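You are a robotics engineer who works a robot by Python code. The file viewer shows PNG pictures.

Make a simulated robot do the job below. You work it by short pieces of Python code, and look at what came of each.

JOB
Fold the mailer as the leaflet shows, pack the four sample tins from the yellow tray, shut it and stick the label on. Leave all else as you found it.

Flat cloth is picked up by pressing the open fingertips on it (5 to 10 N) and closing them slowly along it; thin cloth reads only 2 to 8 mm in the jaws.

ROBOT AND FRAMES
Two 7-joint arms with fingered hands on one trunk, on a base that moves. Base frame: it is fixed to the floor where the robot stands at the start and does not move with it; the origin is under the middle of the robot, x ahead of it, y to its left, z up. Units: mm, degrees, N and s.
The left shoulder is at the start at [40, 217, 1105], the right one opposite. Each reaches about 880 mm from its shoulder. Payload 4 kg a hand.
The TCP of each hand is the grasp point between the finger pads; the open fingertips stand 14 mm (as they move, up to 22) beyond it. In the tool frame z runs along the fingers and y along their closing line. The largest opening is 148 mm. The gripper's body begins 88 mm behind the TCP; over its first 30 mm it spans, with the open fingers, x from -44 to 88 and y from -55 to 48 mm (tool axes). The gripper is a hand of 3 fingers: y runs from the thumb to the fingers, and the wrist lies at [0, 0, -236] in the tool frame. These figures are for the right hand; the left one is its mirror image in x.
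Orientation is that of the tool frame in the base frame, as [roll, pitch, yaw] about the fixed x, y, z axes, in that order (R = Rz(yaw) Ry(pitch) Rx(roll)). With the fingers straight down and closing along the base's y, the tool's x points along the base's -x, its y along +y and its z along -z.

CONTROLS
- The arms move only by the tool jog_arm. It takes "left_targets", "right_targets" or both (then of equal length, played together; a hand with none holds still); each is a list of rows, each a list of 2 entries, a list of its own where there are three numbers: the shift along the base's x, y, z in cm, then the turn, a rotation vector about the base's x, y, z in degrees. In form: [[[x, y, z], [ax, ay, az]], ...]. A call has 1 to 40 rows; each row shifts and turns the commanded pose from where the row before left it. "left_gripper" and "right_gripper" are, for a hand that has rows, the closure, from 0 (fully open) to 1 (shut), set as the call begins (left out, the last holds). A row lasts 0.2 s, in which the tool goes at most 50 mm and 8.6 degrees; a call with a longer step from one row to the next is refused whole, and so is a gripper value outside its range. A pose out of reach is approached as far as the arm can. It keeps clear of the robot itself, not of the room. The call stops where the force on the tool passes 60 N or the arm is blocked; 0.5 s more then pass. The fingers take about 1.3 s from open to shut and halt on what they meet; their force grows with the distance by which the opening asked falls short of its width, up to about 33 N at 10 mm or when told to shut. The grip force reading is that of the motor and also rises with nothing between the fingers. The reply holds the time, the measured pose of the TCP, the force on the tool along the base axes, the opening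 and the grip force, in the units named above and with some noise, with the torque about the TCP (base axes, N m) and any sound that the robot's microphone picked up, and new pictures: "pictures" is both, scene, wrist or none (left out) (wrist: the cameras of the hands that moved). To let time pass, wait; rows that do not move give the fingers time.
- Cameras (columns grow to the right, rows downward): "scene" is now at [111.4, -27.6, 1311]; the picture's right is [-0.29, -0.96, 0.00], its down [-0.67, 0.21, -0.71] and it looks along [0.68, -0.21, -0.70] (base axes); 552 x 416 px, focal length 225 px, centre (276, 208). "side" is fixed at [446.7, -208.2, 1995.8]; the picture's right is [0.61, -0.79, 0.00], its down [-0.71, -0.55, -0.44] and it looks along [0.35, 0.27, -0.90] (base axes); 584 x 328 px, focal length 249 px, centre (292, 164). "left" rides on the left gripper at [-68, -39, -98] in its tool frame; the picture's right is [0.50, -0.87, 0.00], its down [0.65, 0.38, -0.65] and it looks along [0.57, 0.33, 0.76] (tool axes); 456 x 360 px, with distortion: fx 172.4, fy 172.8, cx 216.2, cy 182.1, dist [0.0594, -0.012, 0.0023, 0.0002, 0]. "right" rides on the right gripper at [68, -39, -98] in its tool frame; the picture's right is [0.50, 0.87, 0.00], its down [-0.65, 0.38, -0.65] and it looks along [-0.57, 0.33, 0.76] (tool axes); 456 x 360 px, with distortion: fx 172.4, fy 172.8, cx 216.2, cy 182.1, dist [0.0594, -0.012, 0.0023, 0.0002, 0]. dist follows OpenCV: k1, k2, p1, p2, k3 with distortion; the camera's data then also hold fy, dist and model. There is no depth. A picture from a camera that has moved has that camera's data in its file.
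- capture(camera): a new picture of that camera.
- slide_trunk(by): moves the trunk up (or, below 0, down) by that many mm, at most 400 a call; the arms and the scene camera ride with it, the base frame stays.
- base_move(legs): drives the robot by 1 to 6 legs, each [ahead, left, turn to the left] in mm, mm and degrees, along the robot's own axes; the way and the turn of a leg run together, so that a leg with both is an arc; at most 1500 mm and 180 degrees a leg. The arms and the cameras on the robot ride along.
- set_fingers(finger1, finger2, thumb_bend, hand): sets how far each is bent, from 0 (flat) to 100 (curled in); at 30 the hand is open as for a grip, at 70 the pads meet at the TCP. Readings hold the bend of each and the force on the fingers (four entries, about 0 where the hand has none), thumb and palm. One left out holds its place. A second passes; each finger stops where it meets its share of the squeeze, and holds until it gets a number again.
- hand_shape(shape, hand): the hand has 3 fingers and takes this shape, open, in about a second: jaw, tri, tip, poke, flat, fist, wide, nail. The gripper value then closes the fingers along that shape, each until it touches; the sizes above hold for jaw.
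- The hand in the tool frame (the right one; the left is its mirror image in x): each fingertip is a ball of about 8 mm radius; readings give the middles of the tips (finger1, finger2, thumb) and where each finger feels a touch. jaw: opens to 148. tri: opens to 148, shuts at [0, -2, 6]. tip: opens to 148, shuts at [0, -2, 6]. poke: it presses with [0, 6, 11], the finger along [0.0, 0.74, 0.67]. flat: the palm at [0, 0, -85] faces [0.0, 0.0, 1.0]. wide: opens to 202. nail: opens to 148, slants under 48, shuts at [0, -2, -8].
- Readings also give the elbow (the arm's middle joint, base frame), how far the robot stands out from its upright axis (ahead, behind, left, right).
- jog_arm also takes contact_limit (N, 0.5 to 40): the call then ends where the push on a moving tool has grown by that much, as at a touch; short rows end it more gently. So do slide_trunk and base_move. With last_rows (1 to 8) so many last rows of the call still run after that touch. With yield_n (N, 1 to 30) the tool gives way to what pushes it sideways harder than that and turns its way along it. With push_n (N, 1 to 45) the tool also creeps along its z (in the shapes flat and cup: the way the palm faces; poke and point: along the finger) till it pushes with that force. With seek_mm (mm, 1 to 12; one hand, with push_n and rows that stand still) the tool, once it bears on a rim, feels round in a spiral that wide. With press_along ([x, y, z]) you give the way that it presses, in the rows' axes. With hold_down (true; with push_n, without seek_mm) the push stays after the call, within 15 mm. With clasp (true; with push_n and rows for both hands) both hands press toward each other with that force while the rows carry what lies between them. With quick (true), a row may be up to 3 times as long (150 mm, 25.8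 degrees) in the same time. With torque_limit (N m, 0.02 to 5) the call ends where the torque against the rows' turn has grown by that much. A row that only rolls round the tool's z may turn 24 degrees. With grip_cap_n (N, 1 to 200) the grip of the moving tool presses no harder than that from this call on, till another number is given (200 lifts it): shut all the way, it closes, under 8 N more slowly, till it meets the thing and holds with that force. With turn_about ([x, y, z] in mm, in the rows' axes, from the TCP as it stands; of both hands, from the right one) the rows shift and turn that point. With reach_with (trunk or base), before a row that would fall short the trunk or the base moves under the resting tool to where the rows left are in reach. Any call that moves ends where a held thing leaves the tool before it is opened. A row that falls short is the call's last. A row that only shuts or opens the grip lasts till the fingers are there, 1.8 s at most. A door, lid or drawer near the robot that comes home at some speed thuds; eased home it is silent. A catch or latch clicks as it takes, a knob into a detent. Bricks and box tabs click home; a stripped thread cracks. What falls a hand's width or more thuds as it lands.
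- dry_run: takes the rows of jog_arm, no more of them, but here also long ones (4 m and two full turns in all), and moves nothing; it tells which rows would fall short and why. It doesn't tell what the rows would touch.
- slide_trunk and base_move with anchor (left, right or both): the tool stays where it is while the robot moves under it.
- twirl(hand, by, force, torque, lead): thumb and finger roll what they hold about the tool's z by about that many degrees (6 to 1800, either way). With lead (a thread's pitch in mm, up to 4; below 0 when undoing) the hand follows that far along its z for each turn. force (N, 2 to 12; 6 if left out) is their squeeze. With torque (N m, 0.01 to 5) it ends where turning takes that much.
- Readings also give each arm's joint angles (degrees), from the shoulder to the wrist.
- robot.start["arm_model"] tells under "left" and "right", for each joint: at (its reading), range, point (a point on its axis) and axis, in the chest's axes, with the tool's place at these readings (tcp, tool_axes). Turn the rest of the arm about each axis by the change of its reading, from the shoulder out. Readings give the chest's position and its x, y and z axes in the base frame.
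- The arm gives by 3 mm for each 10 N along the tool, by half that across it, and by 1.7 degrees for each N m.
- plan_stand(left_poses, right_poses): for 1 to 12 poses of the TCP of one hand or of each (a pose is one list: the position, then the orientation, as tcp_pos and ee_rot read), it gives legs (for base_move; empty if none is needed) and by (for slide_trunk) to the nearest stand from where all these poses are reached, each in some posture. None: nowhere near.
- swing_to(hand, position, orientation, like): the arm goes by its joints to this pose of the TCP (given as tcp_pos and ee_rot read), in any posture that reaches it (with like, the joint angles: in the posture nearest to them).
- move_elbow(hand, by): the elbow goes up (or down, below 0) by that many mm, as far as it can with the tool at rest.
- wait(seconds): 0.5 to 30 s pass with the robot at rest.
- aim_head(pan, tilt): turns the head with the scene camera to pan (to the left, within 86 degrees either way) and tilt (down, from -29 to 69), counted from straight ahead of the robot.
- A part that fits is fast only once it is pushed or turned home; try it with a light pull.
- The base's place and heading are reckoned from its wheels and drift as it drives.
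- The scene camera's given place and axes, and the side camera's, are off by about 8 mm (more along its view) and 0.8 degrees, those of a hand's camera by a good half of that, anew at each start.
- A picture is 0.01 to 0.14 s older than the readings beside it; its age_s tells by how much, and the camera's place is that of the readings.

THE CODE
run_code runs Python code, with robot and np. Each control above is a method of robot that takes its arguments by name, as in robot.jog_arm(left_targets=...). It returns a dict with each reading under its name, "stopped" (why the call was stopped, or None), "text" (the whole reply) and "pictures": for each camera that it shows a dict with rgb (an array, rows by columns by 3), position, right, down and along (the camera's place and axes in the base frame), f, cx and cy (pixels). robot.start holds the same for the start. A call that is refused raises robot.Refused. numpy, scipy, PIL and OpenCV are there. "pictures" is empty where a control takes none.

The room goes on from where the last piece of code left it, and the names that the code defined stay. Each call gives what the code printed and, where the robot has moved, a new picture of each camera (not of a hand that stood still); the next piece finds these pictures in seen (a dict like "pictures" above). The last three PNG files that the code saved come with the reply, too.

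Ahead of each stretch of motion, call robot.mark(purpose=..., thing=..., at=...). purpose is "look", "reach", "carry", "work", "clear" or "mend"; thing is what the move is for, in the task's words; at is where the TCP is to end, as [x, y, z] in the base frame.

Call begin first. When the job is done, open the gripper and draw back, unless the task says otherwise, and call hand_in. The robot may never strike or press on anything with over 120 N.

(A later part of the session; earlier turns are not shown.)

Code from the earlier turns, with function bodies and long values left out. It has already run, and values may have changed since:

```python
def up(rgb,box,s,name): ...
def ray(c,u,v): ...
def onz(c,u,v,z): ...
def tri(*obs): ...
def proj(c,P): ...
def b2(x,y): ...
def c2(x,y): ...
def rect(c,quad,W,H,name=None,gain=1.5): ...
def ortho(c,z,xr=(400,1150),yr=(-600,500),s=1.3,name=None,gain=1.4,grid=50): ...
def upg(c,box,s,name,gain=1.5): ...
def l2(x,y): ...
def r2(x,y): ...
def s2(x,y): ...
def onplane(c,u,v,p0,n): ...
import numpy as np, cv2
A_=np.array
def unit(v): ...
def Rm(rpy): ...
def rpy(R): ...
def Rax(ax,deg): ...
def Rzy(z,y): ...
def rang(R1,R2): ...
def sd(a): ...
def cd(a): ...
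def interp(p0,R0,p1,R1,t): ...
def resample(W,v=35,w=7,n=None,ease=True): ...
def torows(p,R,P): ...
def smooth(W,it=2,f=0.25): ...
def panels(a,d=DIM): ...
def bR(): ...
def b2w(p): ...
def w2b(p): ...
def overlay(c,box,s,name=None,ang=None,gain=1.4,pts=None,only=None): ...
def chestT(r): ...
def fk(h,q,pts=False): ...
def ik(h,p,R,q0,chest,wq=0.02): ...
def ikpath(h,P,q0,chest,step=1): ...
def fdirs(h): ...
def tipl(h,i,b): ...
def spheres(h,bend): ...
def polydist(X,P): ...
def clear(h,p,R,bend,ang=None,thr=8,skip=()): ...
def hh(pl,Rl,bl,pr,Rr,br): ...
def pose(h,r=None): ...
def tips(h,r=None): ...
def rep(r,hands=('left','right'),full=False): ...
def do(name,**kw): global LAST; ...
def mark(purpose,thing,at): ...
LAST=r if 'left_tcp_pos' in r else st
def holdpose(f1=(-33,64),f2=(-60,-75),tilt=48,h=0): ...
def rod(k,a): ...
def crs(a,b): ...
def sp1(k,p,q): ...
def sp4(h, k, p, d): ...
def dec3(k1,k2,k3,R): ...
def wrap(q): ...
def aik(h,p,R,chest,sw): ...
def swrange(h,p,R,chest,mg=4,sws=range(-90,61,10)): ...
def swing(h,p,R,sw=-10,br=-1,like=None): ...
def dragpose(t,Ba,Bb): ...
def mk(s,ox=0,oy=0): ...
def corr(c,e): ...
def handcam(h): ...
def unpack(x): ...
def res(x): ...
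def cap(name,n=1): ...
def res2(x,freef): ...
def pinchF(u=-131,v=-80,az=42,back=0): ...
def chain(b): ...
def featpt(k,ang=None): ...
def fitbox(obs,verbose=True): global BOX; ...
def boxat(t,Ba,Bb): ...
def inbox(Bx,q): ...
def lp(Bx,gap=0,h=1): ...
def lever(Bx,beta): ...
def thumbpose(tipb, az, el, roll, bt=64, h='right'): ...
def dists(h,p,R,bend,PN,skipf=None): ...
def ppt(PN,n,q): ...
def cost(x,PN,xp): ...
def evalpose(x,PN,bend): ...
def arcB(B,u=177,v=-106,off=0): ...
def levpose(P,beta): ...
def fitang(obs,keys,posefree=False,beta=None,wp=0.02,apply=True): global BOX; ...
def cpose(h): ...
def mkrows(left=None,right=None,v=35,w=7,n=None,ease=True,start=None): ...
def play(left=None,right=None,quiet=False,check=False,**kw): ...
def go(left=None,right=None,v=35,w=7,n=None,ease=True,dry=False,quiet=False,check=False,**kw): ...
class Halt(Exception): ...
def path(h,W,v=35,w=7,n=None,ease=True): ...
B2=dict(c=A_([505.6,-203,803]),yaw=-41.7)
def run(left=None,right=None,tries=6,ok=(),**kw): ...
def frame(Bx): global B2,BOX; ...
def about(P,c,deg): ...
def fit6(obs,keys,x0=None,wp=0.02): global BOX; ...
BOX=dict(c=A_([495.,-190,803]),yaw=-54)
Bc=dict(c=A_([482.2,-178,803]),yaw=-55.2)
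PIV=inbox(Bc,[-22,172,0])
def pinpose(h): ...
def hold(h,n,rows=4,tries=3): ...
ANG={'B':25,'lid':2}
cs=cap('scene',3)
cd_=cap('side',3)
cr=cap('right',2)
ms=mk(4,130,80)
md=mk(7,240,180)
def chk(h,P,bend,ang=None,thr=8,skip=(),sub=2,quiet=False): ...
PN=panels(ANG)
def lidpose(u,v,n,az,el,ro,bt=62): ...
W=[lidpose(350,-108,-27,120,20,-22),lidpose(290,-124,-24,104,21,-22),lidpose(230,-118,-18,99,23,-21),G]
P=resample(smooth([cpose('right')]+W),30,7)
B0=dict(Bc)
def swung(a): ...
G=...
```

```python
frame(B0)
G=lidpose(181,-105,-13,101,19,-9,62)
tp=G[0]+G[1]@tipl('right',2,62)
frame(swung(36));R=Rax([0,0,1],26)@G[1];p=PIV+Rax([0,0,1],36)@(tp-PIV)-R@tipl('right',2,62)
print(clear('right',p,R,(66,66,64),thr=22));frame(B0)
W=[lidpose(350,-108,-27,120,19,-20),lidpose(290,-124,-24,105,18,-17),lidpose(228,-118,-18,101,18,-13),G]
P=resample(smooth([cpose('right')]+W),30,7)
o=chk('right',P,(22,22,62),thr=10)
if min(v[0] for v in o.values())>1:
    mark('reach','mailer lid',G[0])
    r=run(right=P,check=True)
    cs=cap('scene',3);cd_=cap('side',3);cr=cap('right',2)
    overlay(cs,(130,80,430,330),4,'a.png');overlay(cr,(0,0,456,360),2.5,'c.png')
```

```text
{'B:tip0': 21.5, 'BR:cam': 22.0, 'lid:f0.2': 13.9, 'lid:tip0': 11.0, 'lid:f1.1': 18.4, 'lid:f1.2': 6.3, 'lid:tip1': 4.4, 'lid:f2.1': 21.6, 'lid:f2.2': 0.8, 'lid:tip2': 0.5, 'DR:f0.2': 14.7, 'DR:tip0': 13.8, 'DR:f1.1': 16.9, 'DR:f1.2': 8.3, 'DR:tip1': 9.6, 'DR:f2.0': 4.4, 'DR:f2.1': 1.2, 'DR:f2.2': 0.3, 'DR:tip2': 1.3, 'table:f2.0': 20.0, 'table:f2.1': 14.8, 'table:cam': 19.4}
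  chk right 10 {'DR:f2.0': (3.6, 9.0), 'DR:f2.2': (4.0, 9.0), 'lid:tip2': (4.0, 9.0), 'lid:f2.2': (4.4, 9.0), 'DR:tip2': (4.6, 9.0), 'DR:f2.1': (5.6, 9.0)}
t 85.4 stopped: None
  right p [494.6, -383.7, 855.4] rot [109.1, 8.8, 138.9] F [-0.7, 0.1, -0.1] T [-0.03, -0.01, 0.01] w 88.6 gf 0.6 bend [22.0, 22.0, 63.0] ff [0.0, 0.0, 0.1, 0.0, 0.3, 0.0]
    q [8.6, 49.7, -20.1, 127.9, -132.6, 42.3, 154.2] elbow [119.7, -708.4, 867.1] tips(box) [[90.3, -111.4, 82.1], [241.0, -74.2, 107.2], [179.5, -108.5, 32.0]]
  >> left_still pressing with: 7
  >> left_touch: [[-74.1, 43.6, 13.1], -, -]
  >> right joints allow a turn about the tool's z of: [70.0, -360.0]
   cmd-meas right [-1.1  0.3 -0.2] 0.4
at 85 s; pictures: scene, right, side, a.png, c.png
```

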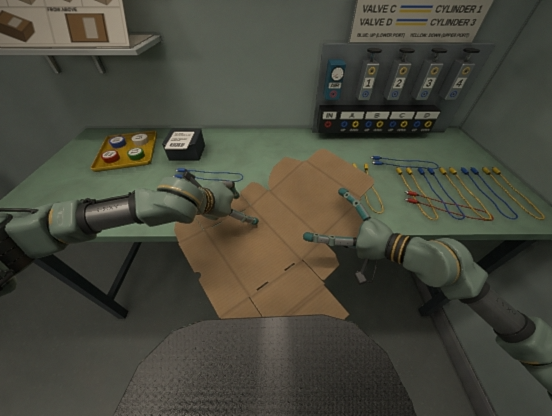

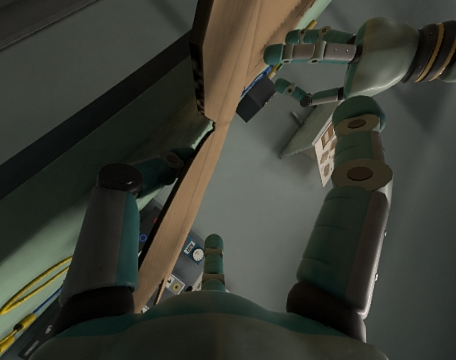

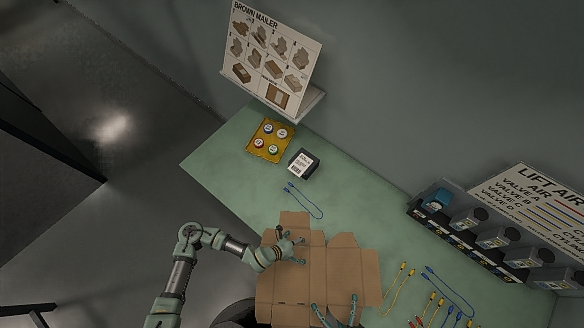

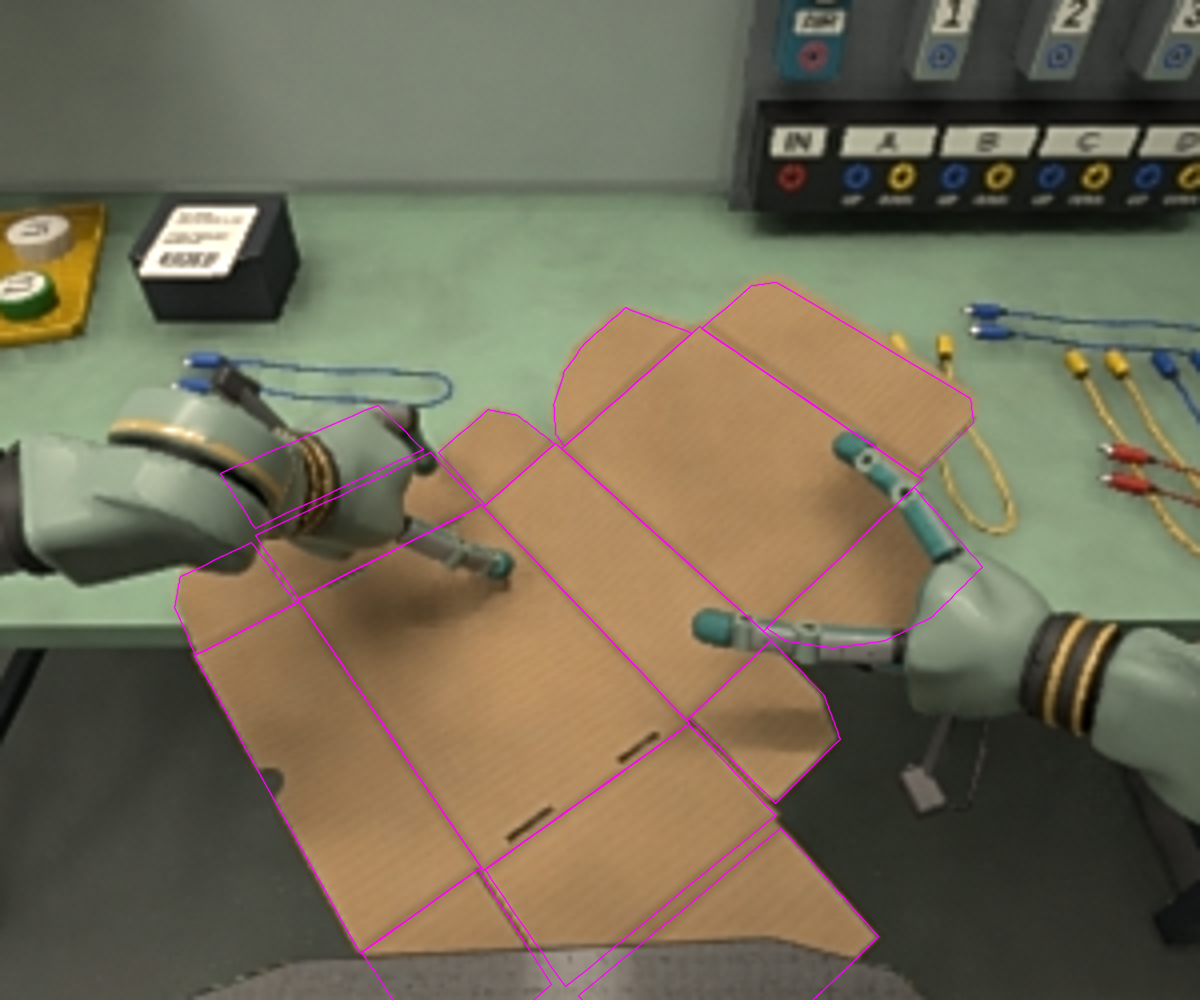

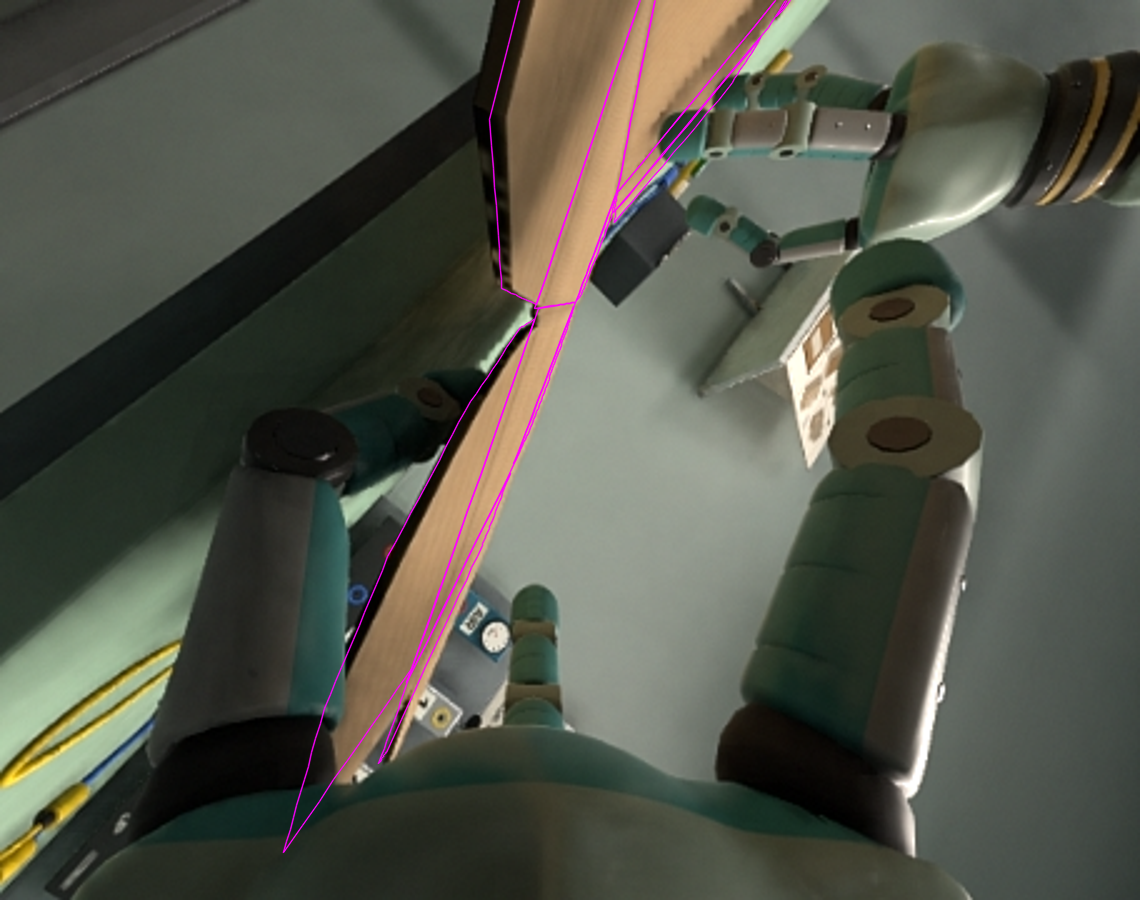

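```python
r=do('set_fingers',finger1=70,finger2=70,thumb_bend=67,hand='right');rep(r,['right']);print(r['right_fingertips'])
cs=cap('scene',3);cr=cap('right',2)
overlay(cs,(130,80,430,330),4,'a.png');overlay(cr,(0,0,456,360),2.5,'c.png')
```

```text
t 86.8 stopped: None
  right p [494.7, -383.7, 855.6] rot [109.1, 8.8, 138.9] F [-0.6, -0.4, 0.3] T [-0.01, -0.04, 0.0] w 29.8 gf 0.1 bend [63.0, 65.0, 62.0] ff [0.0, 0.1, 0.0, 0.0, 0.0, 0.0]
    q [8.6, 49.7, -20.1, 127.9, -132.5, 42.3, 154.1] elbow [119.7, -708.4, 867.1] tips(box) [[157.5, -100.8, 55.5], [190.4, -95.9, 57.1], [181.9, -106.2, 18.8]]
  >> left_mean force: [-2.23, -0.19, 6.57]
  >> left_still pressing with: 7
  >> left_touch: [[-72.5, 43.0, 13.1], -, -]
  >> right_mean force: [0.02, 0.09, -0.58]
[[15.8, 8.6, 8.3], [-17.2, 4.2, 6.4], [-0.7, -32.6, 10.7]]
at 87 s; pictures: scene, right, side, a.png, c.png
```

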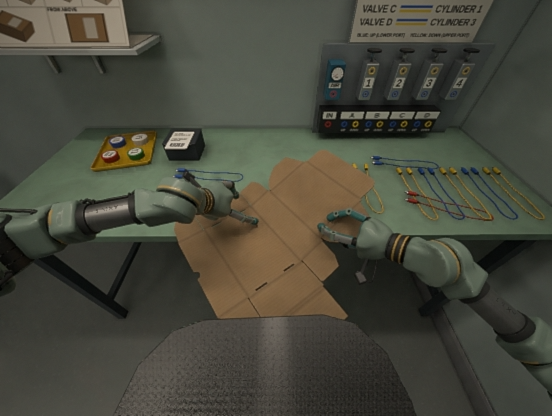

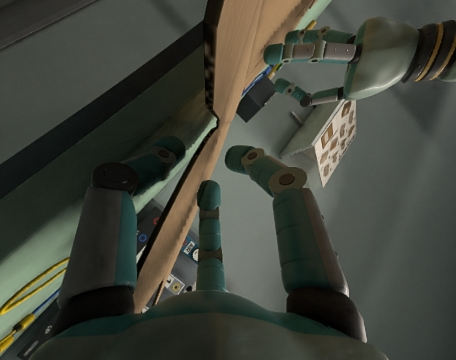

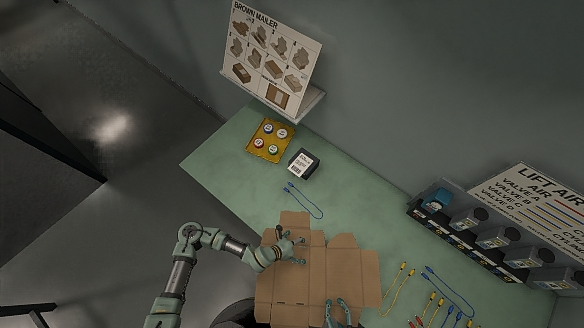

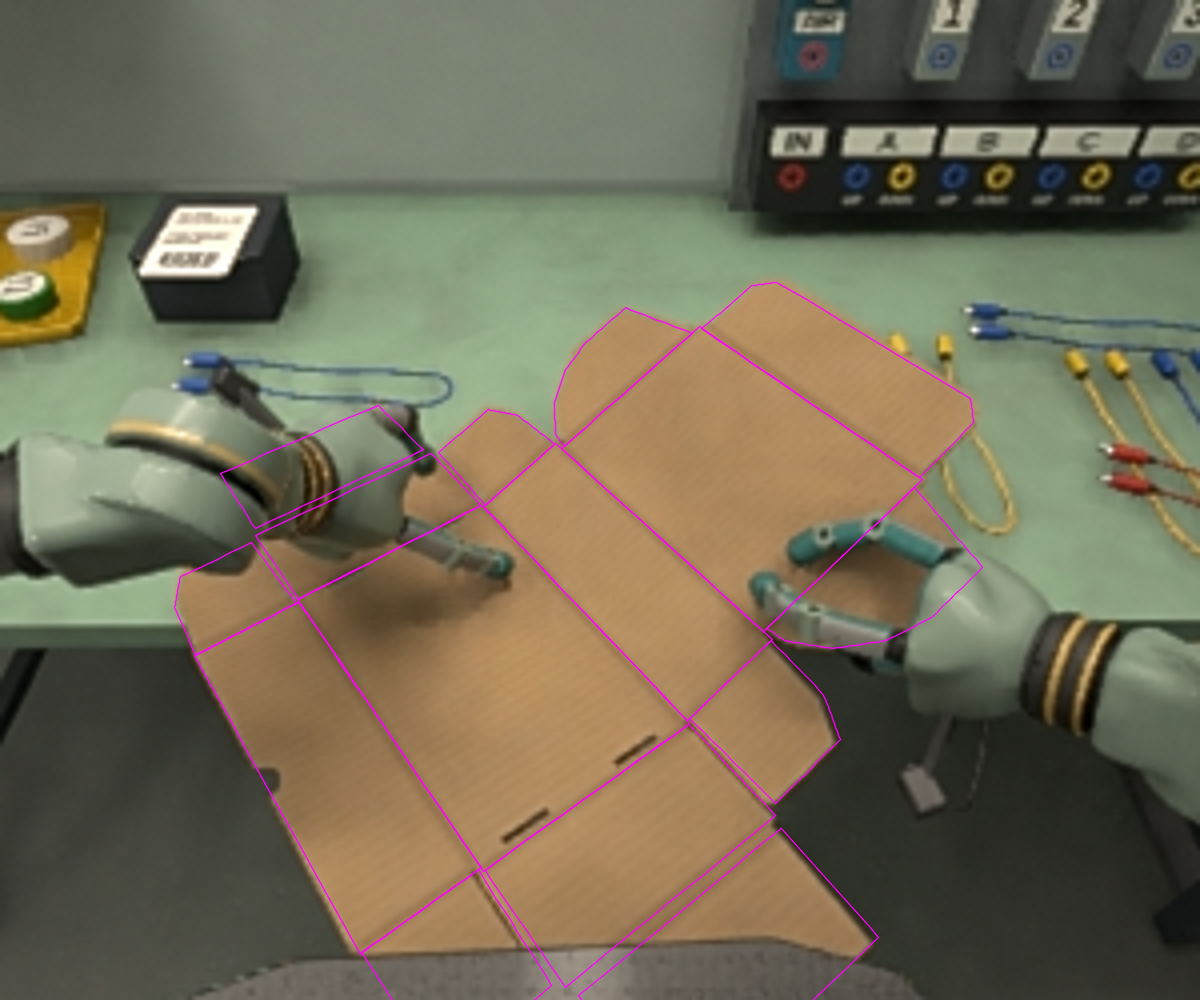

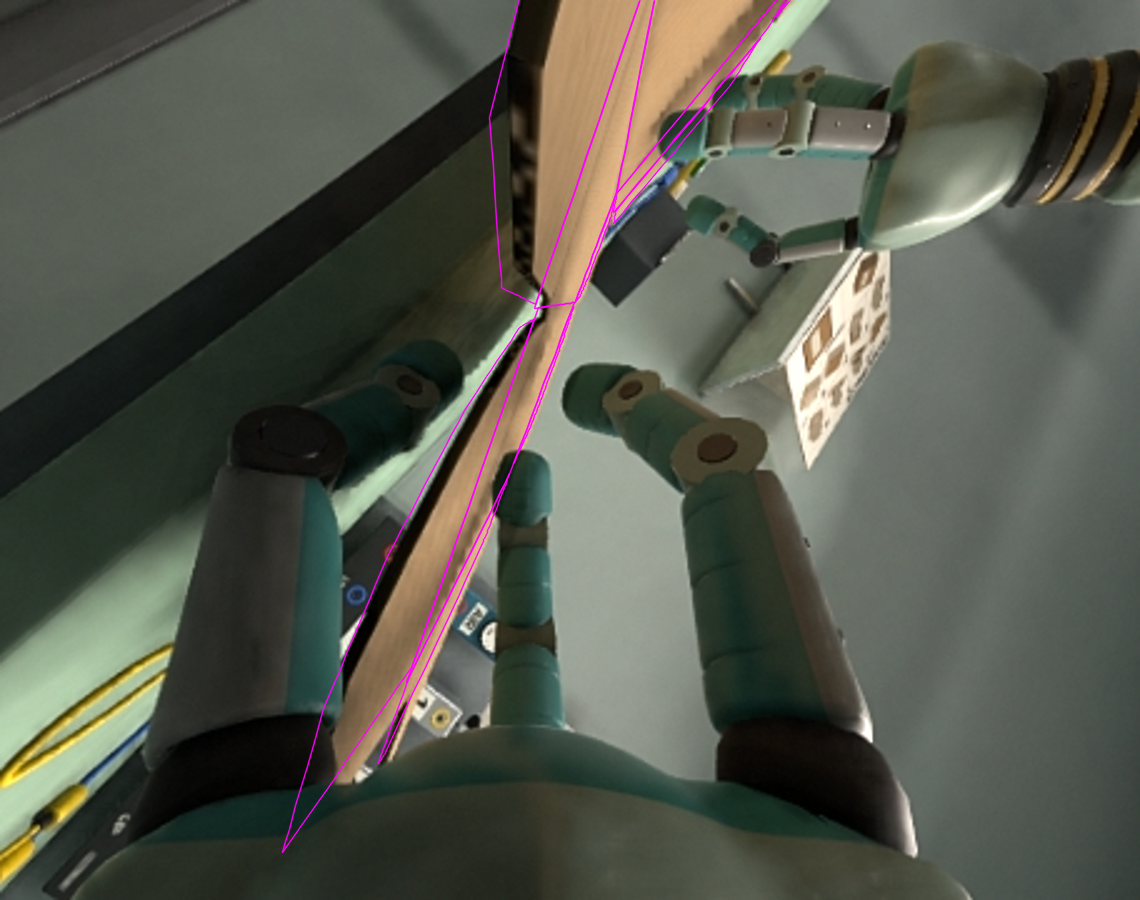

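```python
r=do('wait',seconds=0.5);rep(r,['right']);print(r['right_fingertips'])
cr=cap('right',2);overlay(cr,(0,0,456,360),2.5,'c.png')
```

```text
t 87.3 stopped: None
  right p [494.8, -383.7, 855.3] rot [109.1, 8.8, 138.9] F [0.4, -0.5, -0.6] T [-0.01, -0.04, -0.01] w 6.2 gf 0.9 bend [69.0, 70.0, 67.0] ff [0.1, 1.1, 0.0, 0.0, 1.3, 0.0]
    q [8.7, 49.7, -20.1, 127.9, -132.5, 42.3, 154.1] elbow [119.7, -708.4, 867.1] tips(box) [[166.3, -101.9, 54.1], [181.2, -98.0, 55.8], [177.7, -105.3, 36.1]]
  >> left_mean force: [-2.17, 0.09, 6.77]
  >> left_still pressing with: 7
  >> left_touch: [[-72.4, 42.4, 13.2], -, -]
  >> right_mean force: [-0.12, 0.13, 0.22]
  >> right_touch: [-, [-7.3, -0.2, 7.1], [1.9, -9.8, 5.3]]
[[7.9, 5.3, 6.0], [-7.6, 4.7, 6.4], [0.5, -15.0, 6.6]]
at 87 s; pictures: scene, right, side, c.png
```

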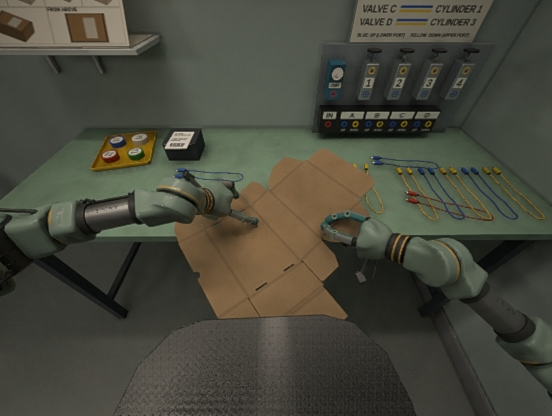

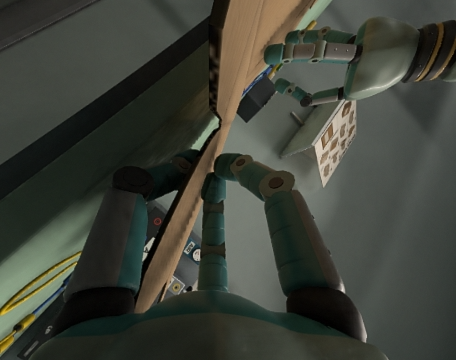

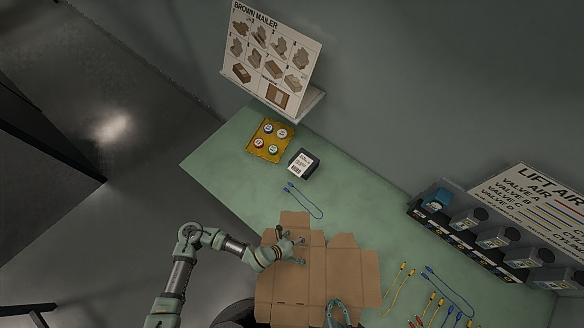

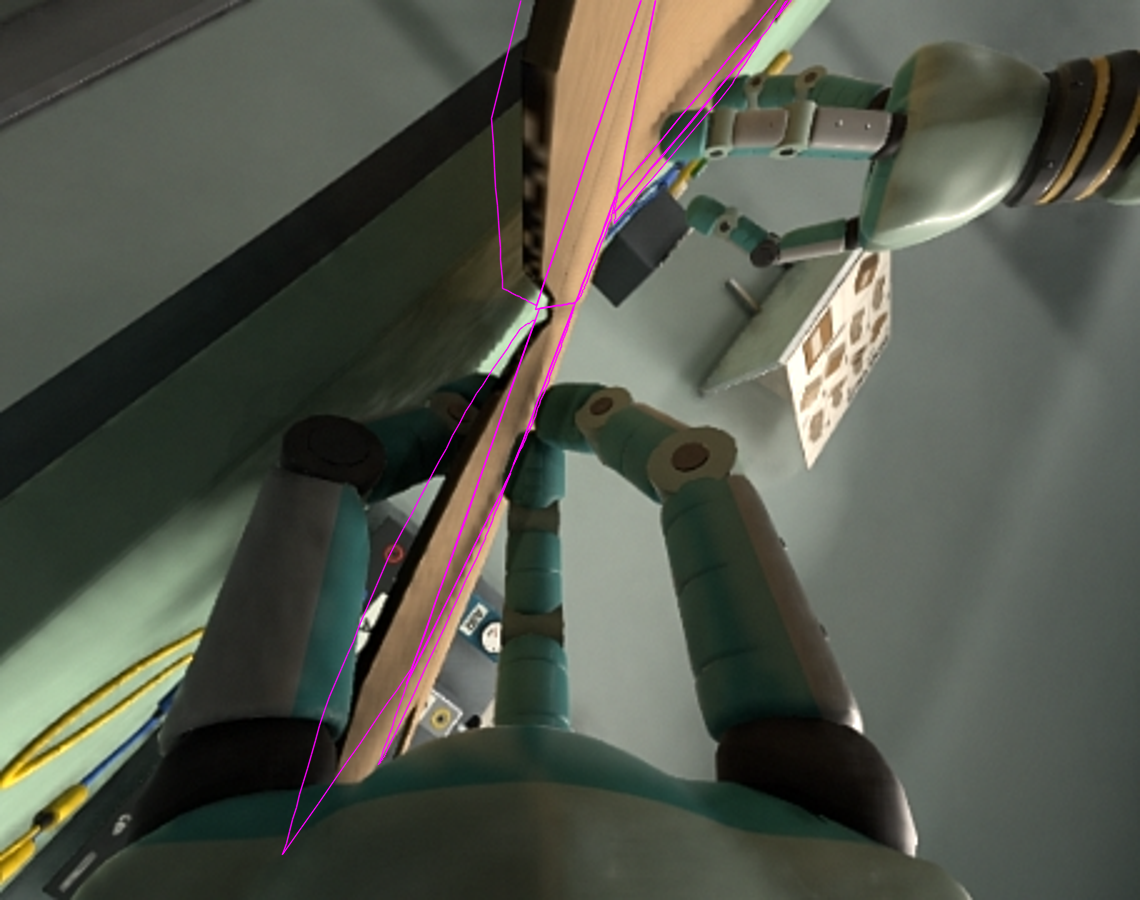

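```python
r=do('set_fingers',finger1=72,finger2=71,thumb_bend=69,hand='right');rep(r,['right']);print(r['right_fingertips'])
p0,R0=cpose('right');tp=tips('right').mean(0);tl=R0.T@(tp-pose('right')[0]);tp=p0+R0@tl
PIV=tips('left')[0].copy();print(PIV)
def sw_(a):
    R=Rax([0,0,1],a*0.72)@R0;return PIV+Rax([0,0,1],a)@(tp-PIV)-R@tl,R
PS=resample([sw_(a) for a in np.linspace(0,36,13)],20,5)
print(len(PS),PS[-1][0],robot.dry_run(right_targets=torows(p0,R0,PS))['text'])
for a in (0,12,24,36):
    frame(swung(a));print(a,{k:v for k,v in clear('right',*sw_(a),(70,70,68),thr=18).items() if 'table' in k},clear('left',*pose('left'),(31,30,69),thr=12),BOX)
frame(B0)
```

```text
t 88.8 stopped: None
  right p [495.1, -383.2, 855.4] rot [109.0, 8.8, 138.9] F [0.4, -0.6, -0.5] T [0.03, -0.02, 0.01] w 1.0 gf 3.0 bend [71.0, 70.0, 68.0] ff [0.0, 0.1, 0.0, 0.0, 5.5, 0.1]
    q [8.6, 49.7, -20.1, 127.9, -132.5, 42.2, 154.0] elbow [122.3, -708.4, 868.7] tips(box) [[168.8, -102.5, 53.1], [179.3, -97.5, 57.1], [177.7, -104.6, 39.0]]
  >> left_mean force: [-1.37, -0.12, 6.37]
  >> left_still pressing with: 7
  >> left_touch: [[-73.9, 43.1, 13.2], -, -]
  >> right_mean force: [0.0, -0.28, -0.23]
  >> right_touch: [-, -, [1.3, -5.9, 3.5]]
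[[5.7, 3.3, 4.8], [-6.2, 6.2, 6.2], [-0.2, -12.4, 5.8]]
[612.9 -60.7 813.2]
12 [ 705.2 -391.6  855.2] every row is in reach
right fingertips at the last pose, as now bent (base frame): [[702.0, -383.0, 858.0], [714.0, -385.0, 862.0], [709.0, -388.0, 846.0]]
0 {} {'base:f1.2': 7.3, 'base:tip1': 3.2, 'SL:f0.2': 1.7, 'SL:tip0': -2.4, 'table:f0.2': 4.4, 'table:tip0': 0.3, 'table:f1.2': 10.0, 'table:tip1': 5.9} {'c': array([ 482.2, -178. ,  803. ]), 'yaw': -55.2}
12 {'table:f2.1': 16.8} {'base:f1.2': 7.3, 'base:tip1': 3.2, 'SL:f0.2': 1.7, 'SL:tip0': -2.4, 'table:f0.2': 4.4, 'table:tip0': 0.3, 'table:f1.2': 10.0, 'table:tip1': 5.9} {'c': array([ 509.4, -202.6,  803. ]), 'yaw': -43.2}
24 {'table:f2.1': 16.8} {'base:f1.2': 7.3, 'base:tip1': 3.2, 'SL:f0.2': 1.7, 'SL:tip0': -2.4, 'table:f0.2': 4.4, 'table:tip0': 0.3, 'table:f1.2': 10.0, 'table:tip1': 5.9} {'c': array([ 541.2, -221. ,  803. ]), 'yaw': -31.200000000000003}
36 {'table:f2.1': 16.8} {'base:f1.2': 7.3, 'base:tip1': 3.2, 'SL:f0.2': 1.7, 'SL:tip0': -2.4, 'table:f0.2': 4.4, 'table:tip0': 0.3, 'table:f1.2': 10.0, 'table:tip1': 5.9} {'c': array([ 576.1, -232.4,  803. ]), 'yaw': -19.200000000000003}
at 89 s; pictures: scene, right, side
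```

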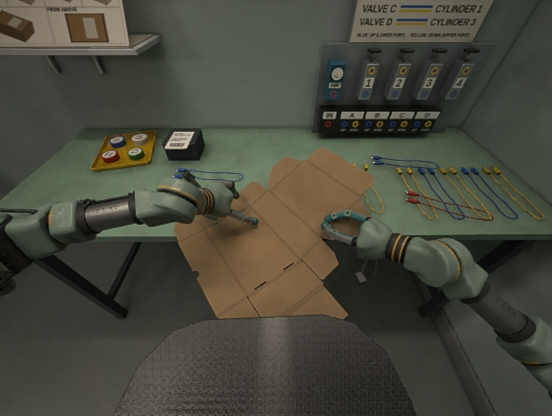

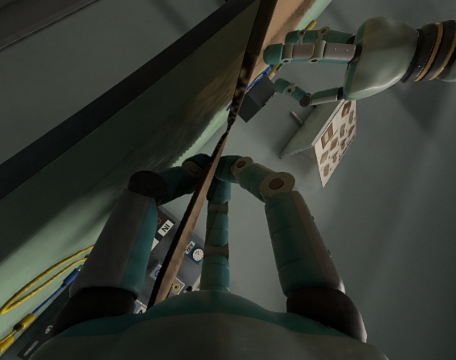

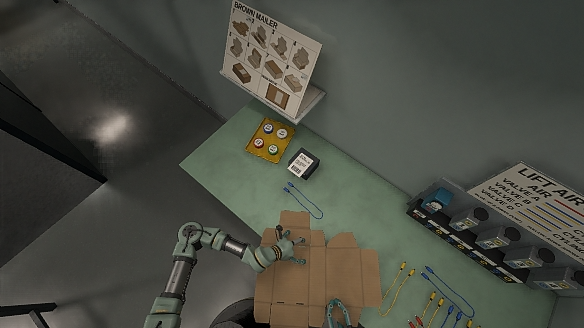

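```python
pl,Rl=pose('left');PIV=pl+Rl@A_([-73.5,43.1,13.2]);PIV[2]=803;print(PIV)
PS=resample([sw_(a) for a in np.linspace(0,37,13)],22,5)
mark('mend','mailer blank',PS[-1][0])
r=run(right=PS,check=True);print(r['left_finger forces'],r.get('left_still pressing with'))
frame(swung(36.5));ANG.update({'B':25,'lid':0,'DR':0})
cs=cap('scene',3);cd_=cap('side',3);cr=cap('right',2)
overlay(cs,(130,80,430,330),4,'a.png');overlay(cd_,(240,180,400,328),7,'b.png');overlay(cr,(0,0,456,360),2.5,'c.png')
```

```text
[613.5 -57.4 803. ]
t 89.8 stopped: stopped in row 2 (left hand): the held thing left the tool; the commanded pose is now the measured one
  right p [494.8, -382.6, 855.2] rot [108.8, 8.8, 139.3] F [-0.3, -1.8, -0.4] T [0.03, -0.03, 0.07] w 1.1 gf 3.3 bend [73.0, 71.0, 65.0] ff [0.0, 0.0, 0.1, 0.0, 7.2, 0.0]
    q [8.7, 49.7, -20.2, 127.5, -131.5, 41.6, 153.3] elbow [123.3, -706.6, 867.3] tips(box) [[170.1, -107.1, 48.6], [180.6, -99.8, 51.6], [178.5, -106.0, 34.1]]
  >> left_still pressing with: 7
  >> left_touch: [[-73.2, 41.9, 14.4], -, -]
  >> right_touch: [-, -, [0.5, -11.5, 3.9]]
  >> right joints allow a turn about the tool's z of: [80.0, -360.0]
  >> stopped in row 2 (left hand): the held thing left the tool; the commanded pose is now the measured one
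t 93.2 stopped: None
  right p [714.0, -391.3, 855.2] rot [109.1, 8.5, 165.4] F [-1.3, 0.8, 0.7] T [0.07, 0.0, 0.07] w 0.7 gf 7.2 bend [72.0, 69.0, 70.0] ff [7.9, 0.1, 0.1, 0.0, 6.7, 0.0]
    q [62.5, 25.8, -43.0, 34.8, -85.2, 86.6, 58.4] elbow [369.0, -574.7, 968.8] tips(box) [[301.5, 70.0, 52.0], [308.0, 79.1, 56.3], [305.5, 74.2, 36.4]]
  >> left_still pressing with: 7
  >> left_touch: [[-75.1, 40.5, 14.1], [74.2, 49.1, 11.5], -]
  >> right_touch: [[2.7, -1.7, 10.2], -, [0.8, -7.9, 8.3]]
  >> right joints allow a turn about the tool's z of: [110.0, -230.0]
   cmd-meas right [-1.   1.6 -0. ] 0.1
[5.7, 0.4, 0.0, 0.0, 0.1, 0.1] 7
at 93 s; pictures: scene, right, side, a.png, b.png, c.png
```

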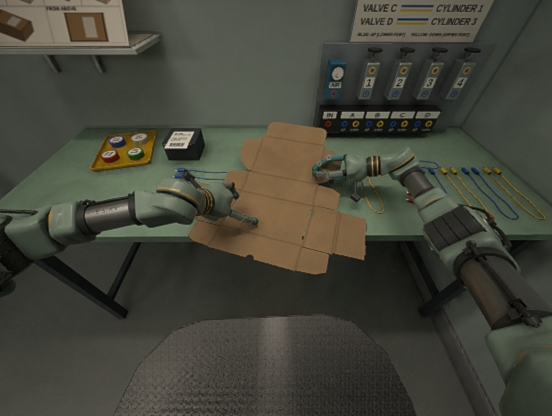

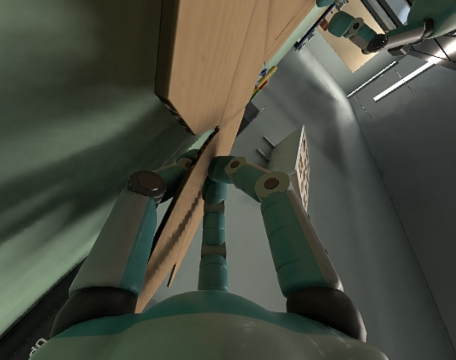

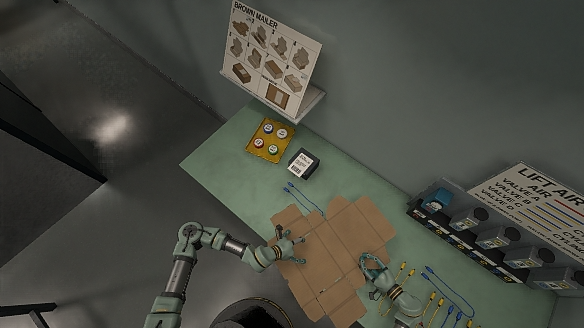

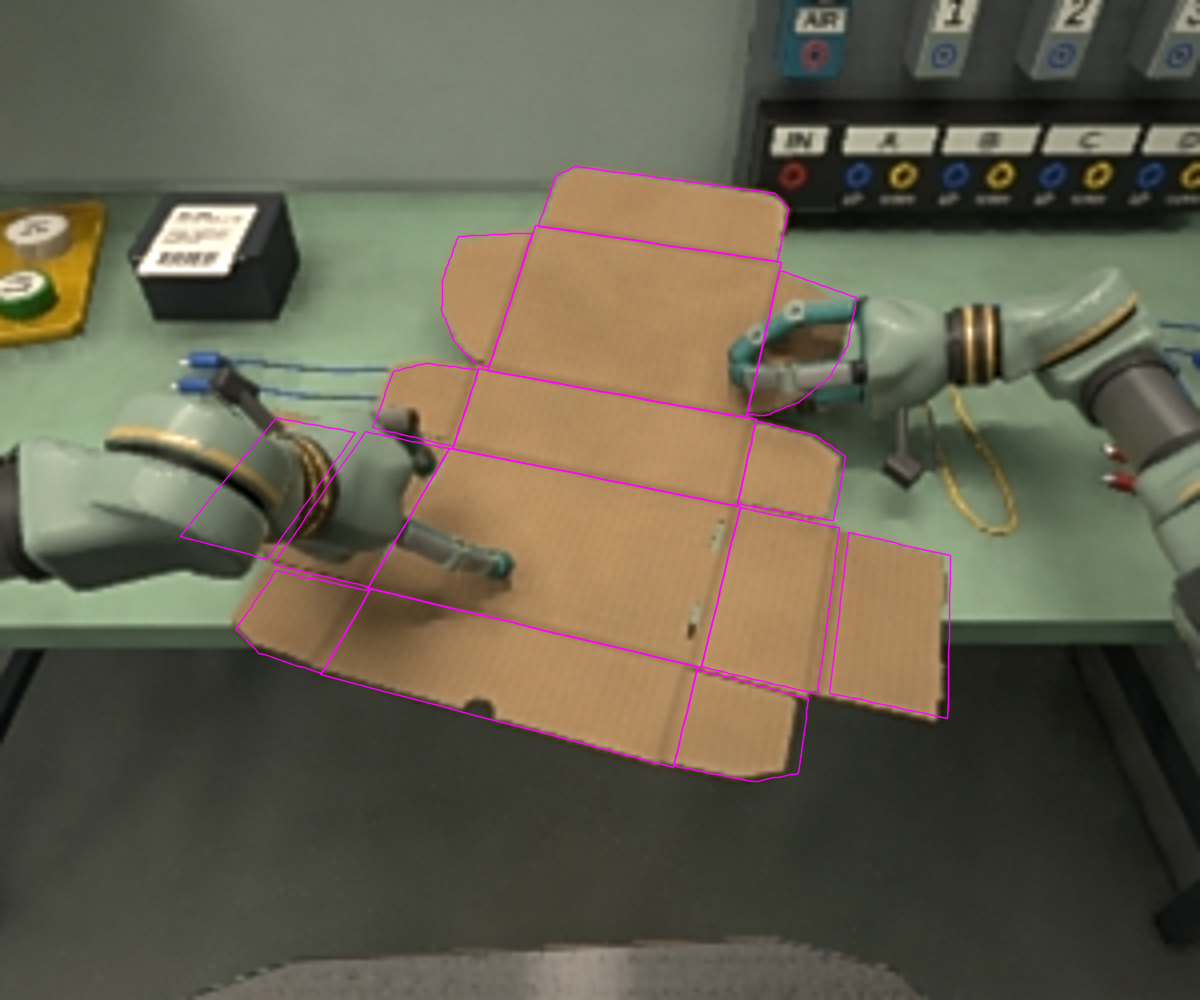

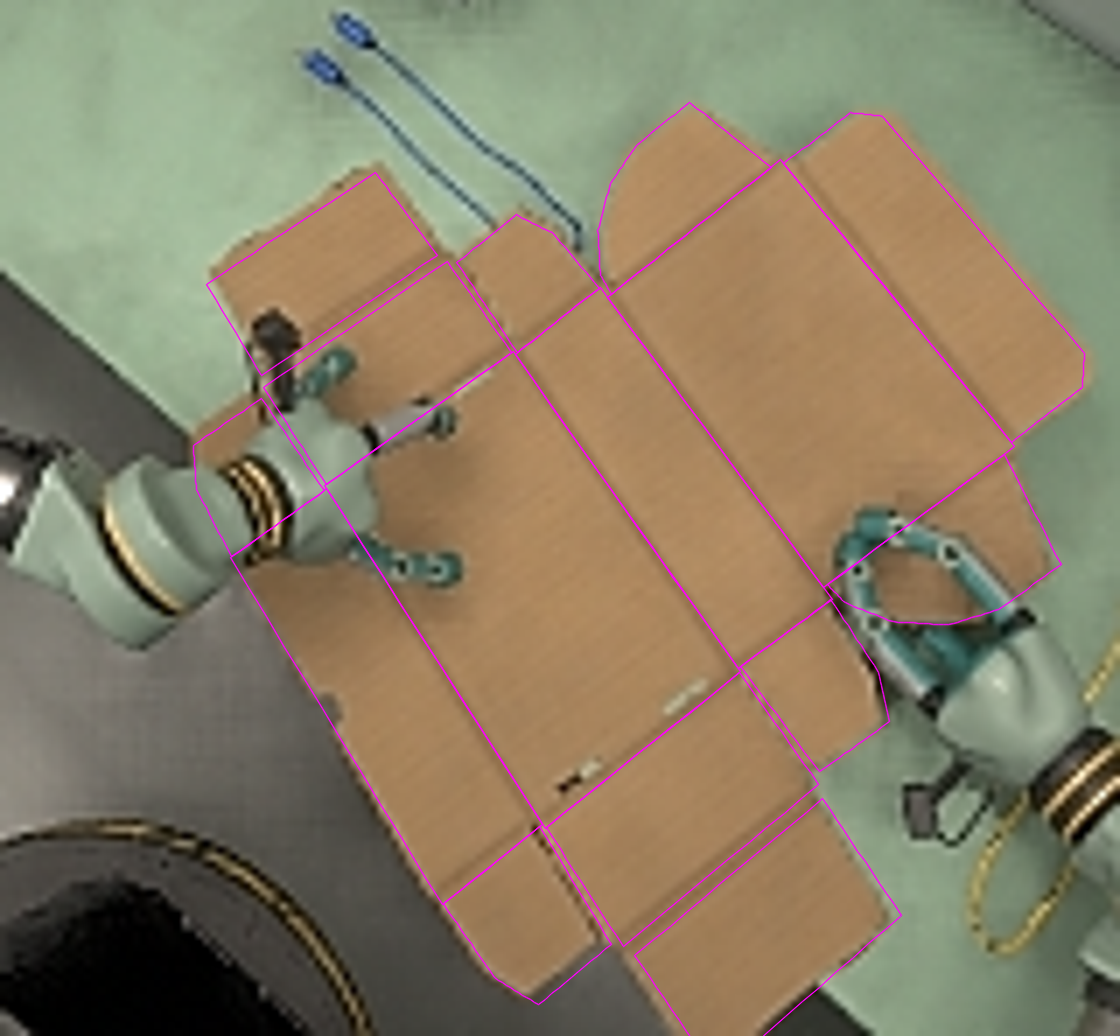

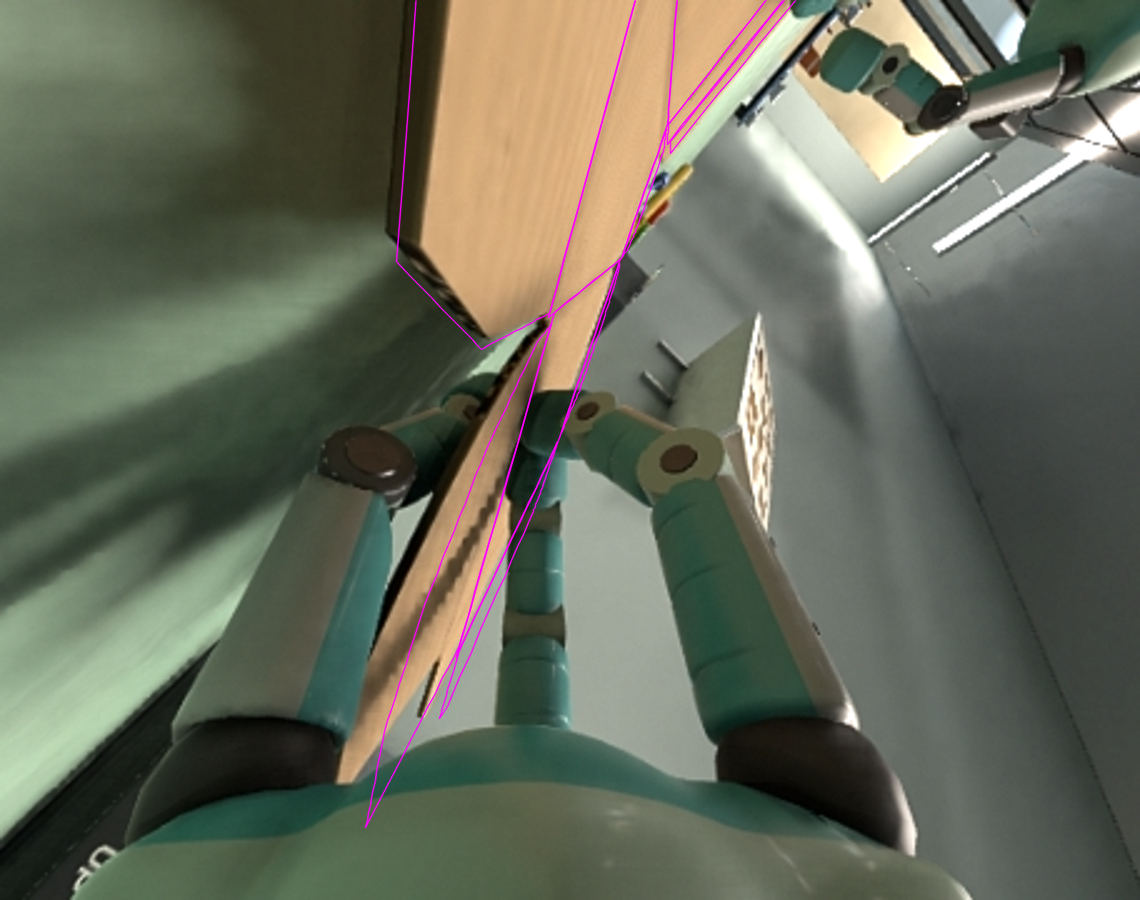

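```python
obs=[(cs,ms,{'Ft_R':(668,764),'Ft_L':(318,672),'C_FR':(697,664),'C_BR':(736,505),'Lh_R':(749,417),'Lh_L':(484,366),'Lf_L':(535,228),'Lf_R':(779,263),'I_FR':(938,718),'I_BR':(944,556),'So_FR':(690,636),'So_BR':(721,521)}),
     (cd_,md,{'Ft_R':(437,900),'C_FR':(535,826),'C_BR':(738,663),'Lh_R':(830,588),'Lf_R':(1018,438),'Lf_L':(790,155),'I_BL':(378,163),'I_FL':(209,274),'I_BR':(897,910),'So_FR':(559,790),'So_BR':(706,681),'Lh_L':(606,289)})]
x=fit6(obs,['B','lid'])
Bx=dict(c=A_([BOX['c'][0],BOX['c'][1],803.]),yaw=BOX['yaw']);print(Bx)
frame(Bx);x=fitang(obs,['B','lid'],posefree=True);frame(dict(c=BOX['c'],yaw=BOX['yaw']));print(BOX)
print(w2b(tips('left')),w2b(tips('right')))
def edge_in(q): p=b2w([*q,0]);return p[0]-(518.5+0.033*p[1])
for q in [(-22,100),(-22,-42),(-76,119),(-76,-119),(-150,117),(-150,-117),(-150,190)]: print(q,round(edge_in(q)))
```

```text
{'B': 23.3, 'lid': -0.6} c,yaw,pitch(v),roll(u) [ 582.7 -229.7  802.8  -19.2   -0.6    0. ] rms 0.44
{'c': array([ 582.7, -229.7,  803. ]), 'yaw': np.float64(-19.212609303405525)}
{'B': 24.5, 'lid': -1.1} dpose [-0.2  0.  -0.   0. ] rms 0.46
{'c': array([ 582.5, -229.7,  803. ]), 'yaw': np.float64(-19.22807422855864)}
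[[-23.1 170.7   9.6]
 [-36.5  29.8  10.7]
 [  2.4  99.6  46.8]] [[ 173.4 -104.7   52. ]
 [ 184.  -101.1   56.3]
 [ 179.1 -103.6   36.4]]
(-22, 100) 80
(-22, -42) 38
(-76, 119) 34
(-76, -119) -36
(-150, 117) -37
(-150, -117) -107
(-150, 190) -15
at 93 s; pictures: none, as the robot has not moved
```

```python
Bc=dict(B2)
HP=holdpose((-22,100),(-22,-42),62,2);HU=holdpose((-22,135),(-28,-6),55,20)
print(HP[0],rpy(HP[1]),swrange('left',*HP,chestT(LAST)))
PL=resample(smooth([cpose('left'),(cpose('left')[0]+[0,0,16],cpose('left')[1]),HU,holdpose((-22,100),(-22,-42),62,16),holdpose((-22,100),(-22,-42),62,4)]),25,6)
chk('left',PL,(30,30,68),thr=10)
print(robot.dry_run(left_targets=torows(*cpose('left'),PL))['text'])
for B in (24,45,70,90,110,125,135,145):
    p,R=arcB(B)
    print(B,p.round(),'L',clear('left',*HP,(30,30,68),{'B':B},thr=15,skip=('base','F','SL','FL')),'R',clear('right',p,R,(22,22,62),{'B':B},thr=8),hh(*HP,(30,30,68),p,R,(22,22,62)),swrange('right',p,R,chestT(LAST))[:38])
```

```text
[ 584.4 -199.7  852. ] [-118.     0.  -109.2] + #########5555553  - ##############33 [35, 17, -49, 121, 155, 94, 12] [57, 28, -77, 121, 33, -91, -84]
  chk left 5 {'base:tip0': (3.3, 4.0), 'base:tip1': (3.3, 4.0), 'table:tip0': (6.0, 4.0), 'table:tip1': (6.0, 4.0), 'base:f0.2': (6.2, 4.0), 'base:f1.2': (6.2, 4.0), 'SL:tip0': (7.6, 0.0), 'table:f0.2': (8.9, 4.0), 'table:f1.2': (8.9, 4.0)}
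every row is in reach
left fingertips at the last pose, as now bent (base frame): [[597.0, -131.0, 816.0], [546.0, -263.0, 811.0], [593.0, -204.0, 857.0]]
24 [ 705. -386.  860.] L {'table:f0.2': 6.9, 'table:tip0': 4.0, 'table:f1.2': 6.9, 'table:tip1': 4.0} R {'lid:f2.2': 1.2, 'lid:tip2': 1.0, 'DR:f2.0': 5.3, 'DR:f2.1': 2.2, 'DR:f2.2': 0.7, 'DR:tip2': 1.4} (120, 'tip1', 'tip0') + ###############3  - ########5555###3
45 [ 681. -381.  889.] L {'table:f0.2': 6.9, 'table:tip0': 4.0, 'table:f1.2': 6.9, 'table:tip1': 4.0} R {'lid:f2.2': 2.1, 'lid:tip2': 1.0, 'DR:f2.1': 7.4, 'DR:f2.2': 1.7, 'DR:tip2': 1.4} (113, 'tip1', 'tip0') + ##############33  - ########555###33
70 [ 643. -372.  912.] L {'table:f0.2': 6.9, 'table:tip0': 4.0, 'table:f1.2': 6.9, 'table:tip1': 4.0} R {'lid:f2.2': 3.3, 'lid:tip2': 1.0, 'DR:f1.0': 2.2, 'DR:palm': 7.0, 'DR:f2.2': 3.1, 'DR:tip2': 1.4} (115, 'tip1', 'tip0') + ##############33  - #######5555###33
90 [ 610. -364.  920.] L {'table:f0.2': 6.9, 'table:tip0': 4.0, 'table:f1.2': 6.9, 'table:tip1': 4.0} R {'lid:f1.1': 0.9, 'lid:f1.2': -8.8, 'lid:tip1': -4.5, 'lid:f2.2': 4.3, 'lid:tip2': 1.0, 'tuck:f1.2': 3.9, 'tuck:tip1': 4.2, 'DR:f1.0': 2.7, 'DR:f1.1': -5.5, 'DR:f1.2': -7.1, 'DR:f2.2': 4.2, 'DR:tip2': 1.4} (121, 'f1.2', 'tip0') + ##############33  - #######5555###33
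110 [ 577. -354.  916.] L {'table:f0.2': 6.9, 'table:tip0': 4.0, 'table:f1.2': 6.9, 'table:tip1': 4.0} R {'lid:f2.2': 4.8, 'lid:tip2': 1.0, 'DR:f2.2': 4.7, 'DR:tip2': 1.4} (115, 'tip1', 'tip2') + 5#############33  - #######55555##33
125 [ 554. -347.  905.] L {'lid:f2.1': 10.0, 'table:f0.2': 6.9, 'table:tip0': 4.0, 'table:f1.2': 6.9, 'table:tip1': 4.0} R {'lid:f2.2': 4.7, 'lid:tip2': 1.0, 'DR:f2.2': 4.6, 'DR:tip2': 1.4} (96, 'tip1', 'tip2') + 5#############33  - 6######55555##33
135 [ 540. -343.  895.] L {'B:tip2': 11.1, 'lid:f2.0': -10.9, 'lid:f2.1': -9.7, 'lid:f2.2': -3.5, 'lid:tip2': 1.6, 'lid:palm': 7.6, 'lid:cam': -4.2, 'tuck:palm': 13.7, 'tuck:cam': 0.8, 'DL:cam': -2.7, 'table:f0.2': 6.9, 'table:tip0': 4.0, 'table:f1.2': 6.9, 'table:tip1': 4.0} R {'lid:f2.2': 4.5, 'lid:tip2': 1.0, 'DR:f2.2': 4.5, 'DR:tip2': 1.4} (84, 'f1.2', 'tip2') + 5#############33  - 6######55555##33
145 [ 528. -339.  882.] L {'B:tip2': 9.3, 'lid:palm': -14.1, 'lid:f2.0': 6.5, 'lid:f2.1': 8.4, 'lid:f2.2': -1.9, 'lid:tip2': -3.6, 'lid:body-120': -16.1, 'lid:body-150': 1.2, 'lid:cam': -3.5, 'tuck:palm': -2.1, 'tuck:body-120': -15.6, 'tuck:body-150': -8.5, 'tuck:body-180': -12.8, 'tuck:body-210': -13.5, 'tuck:body-240': -1.7, 'tuck:cam': -1.1, 'DL:cam': 1.7, 'table:f0.2': 6.9, 'table:tip0': 4.0, 'table:f1.2': 6.9, 'table:tip1': 4.0} R {'lid:f2.2': 4.0, 'lid:tip2': 1.0, 'DR:f2.2': 4.0, 'DR:tip2': 1.4} (71, 'f1.2', 'tip2') + 5#############33  - 6#######5555##33
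at 93 s; pictures: scene, side
```

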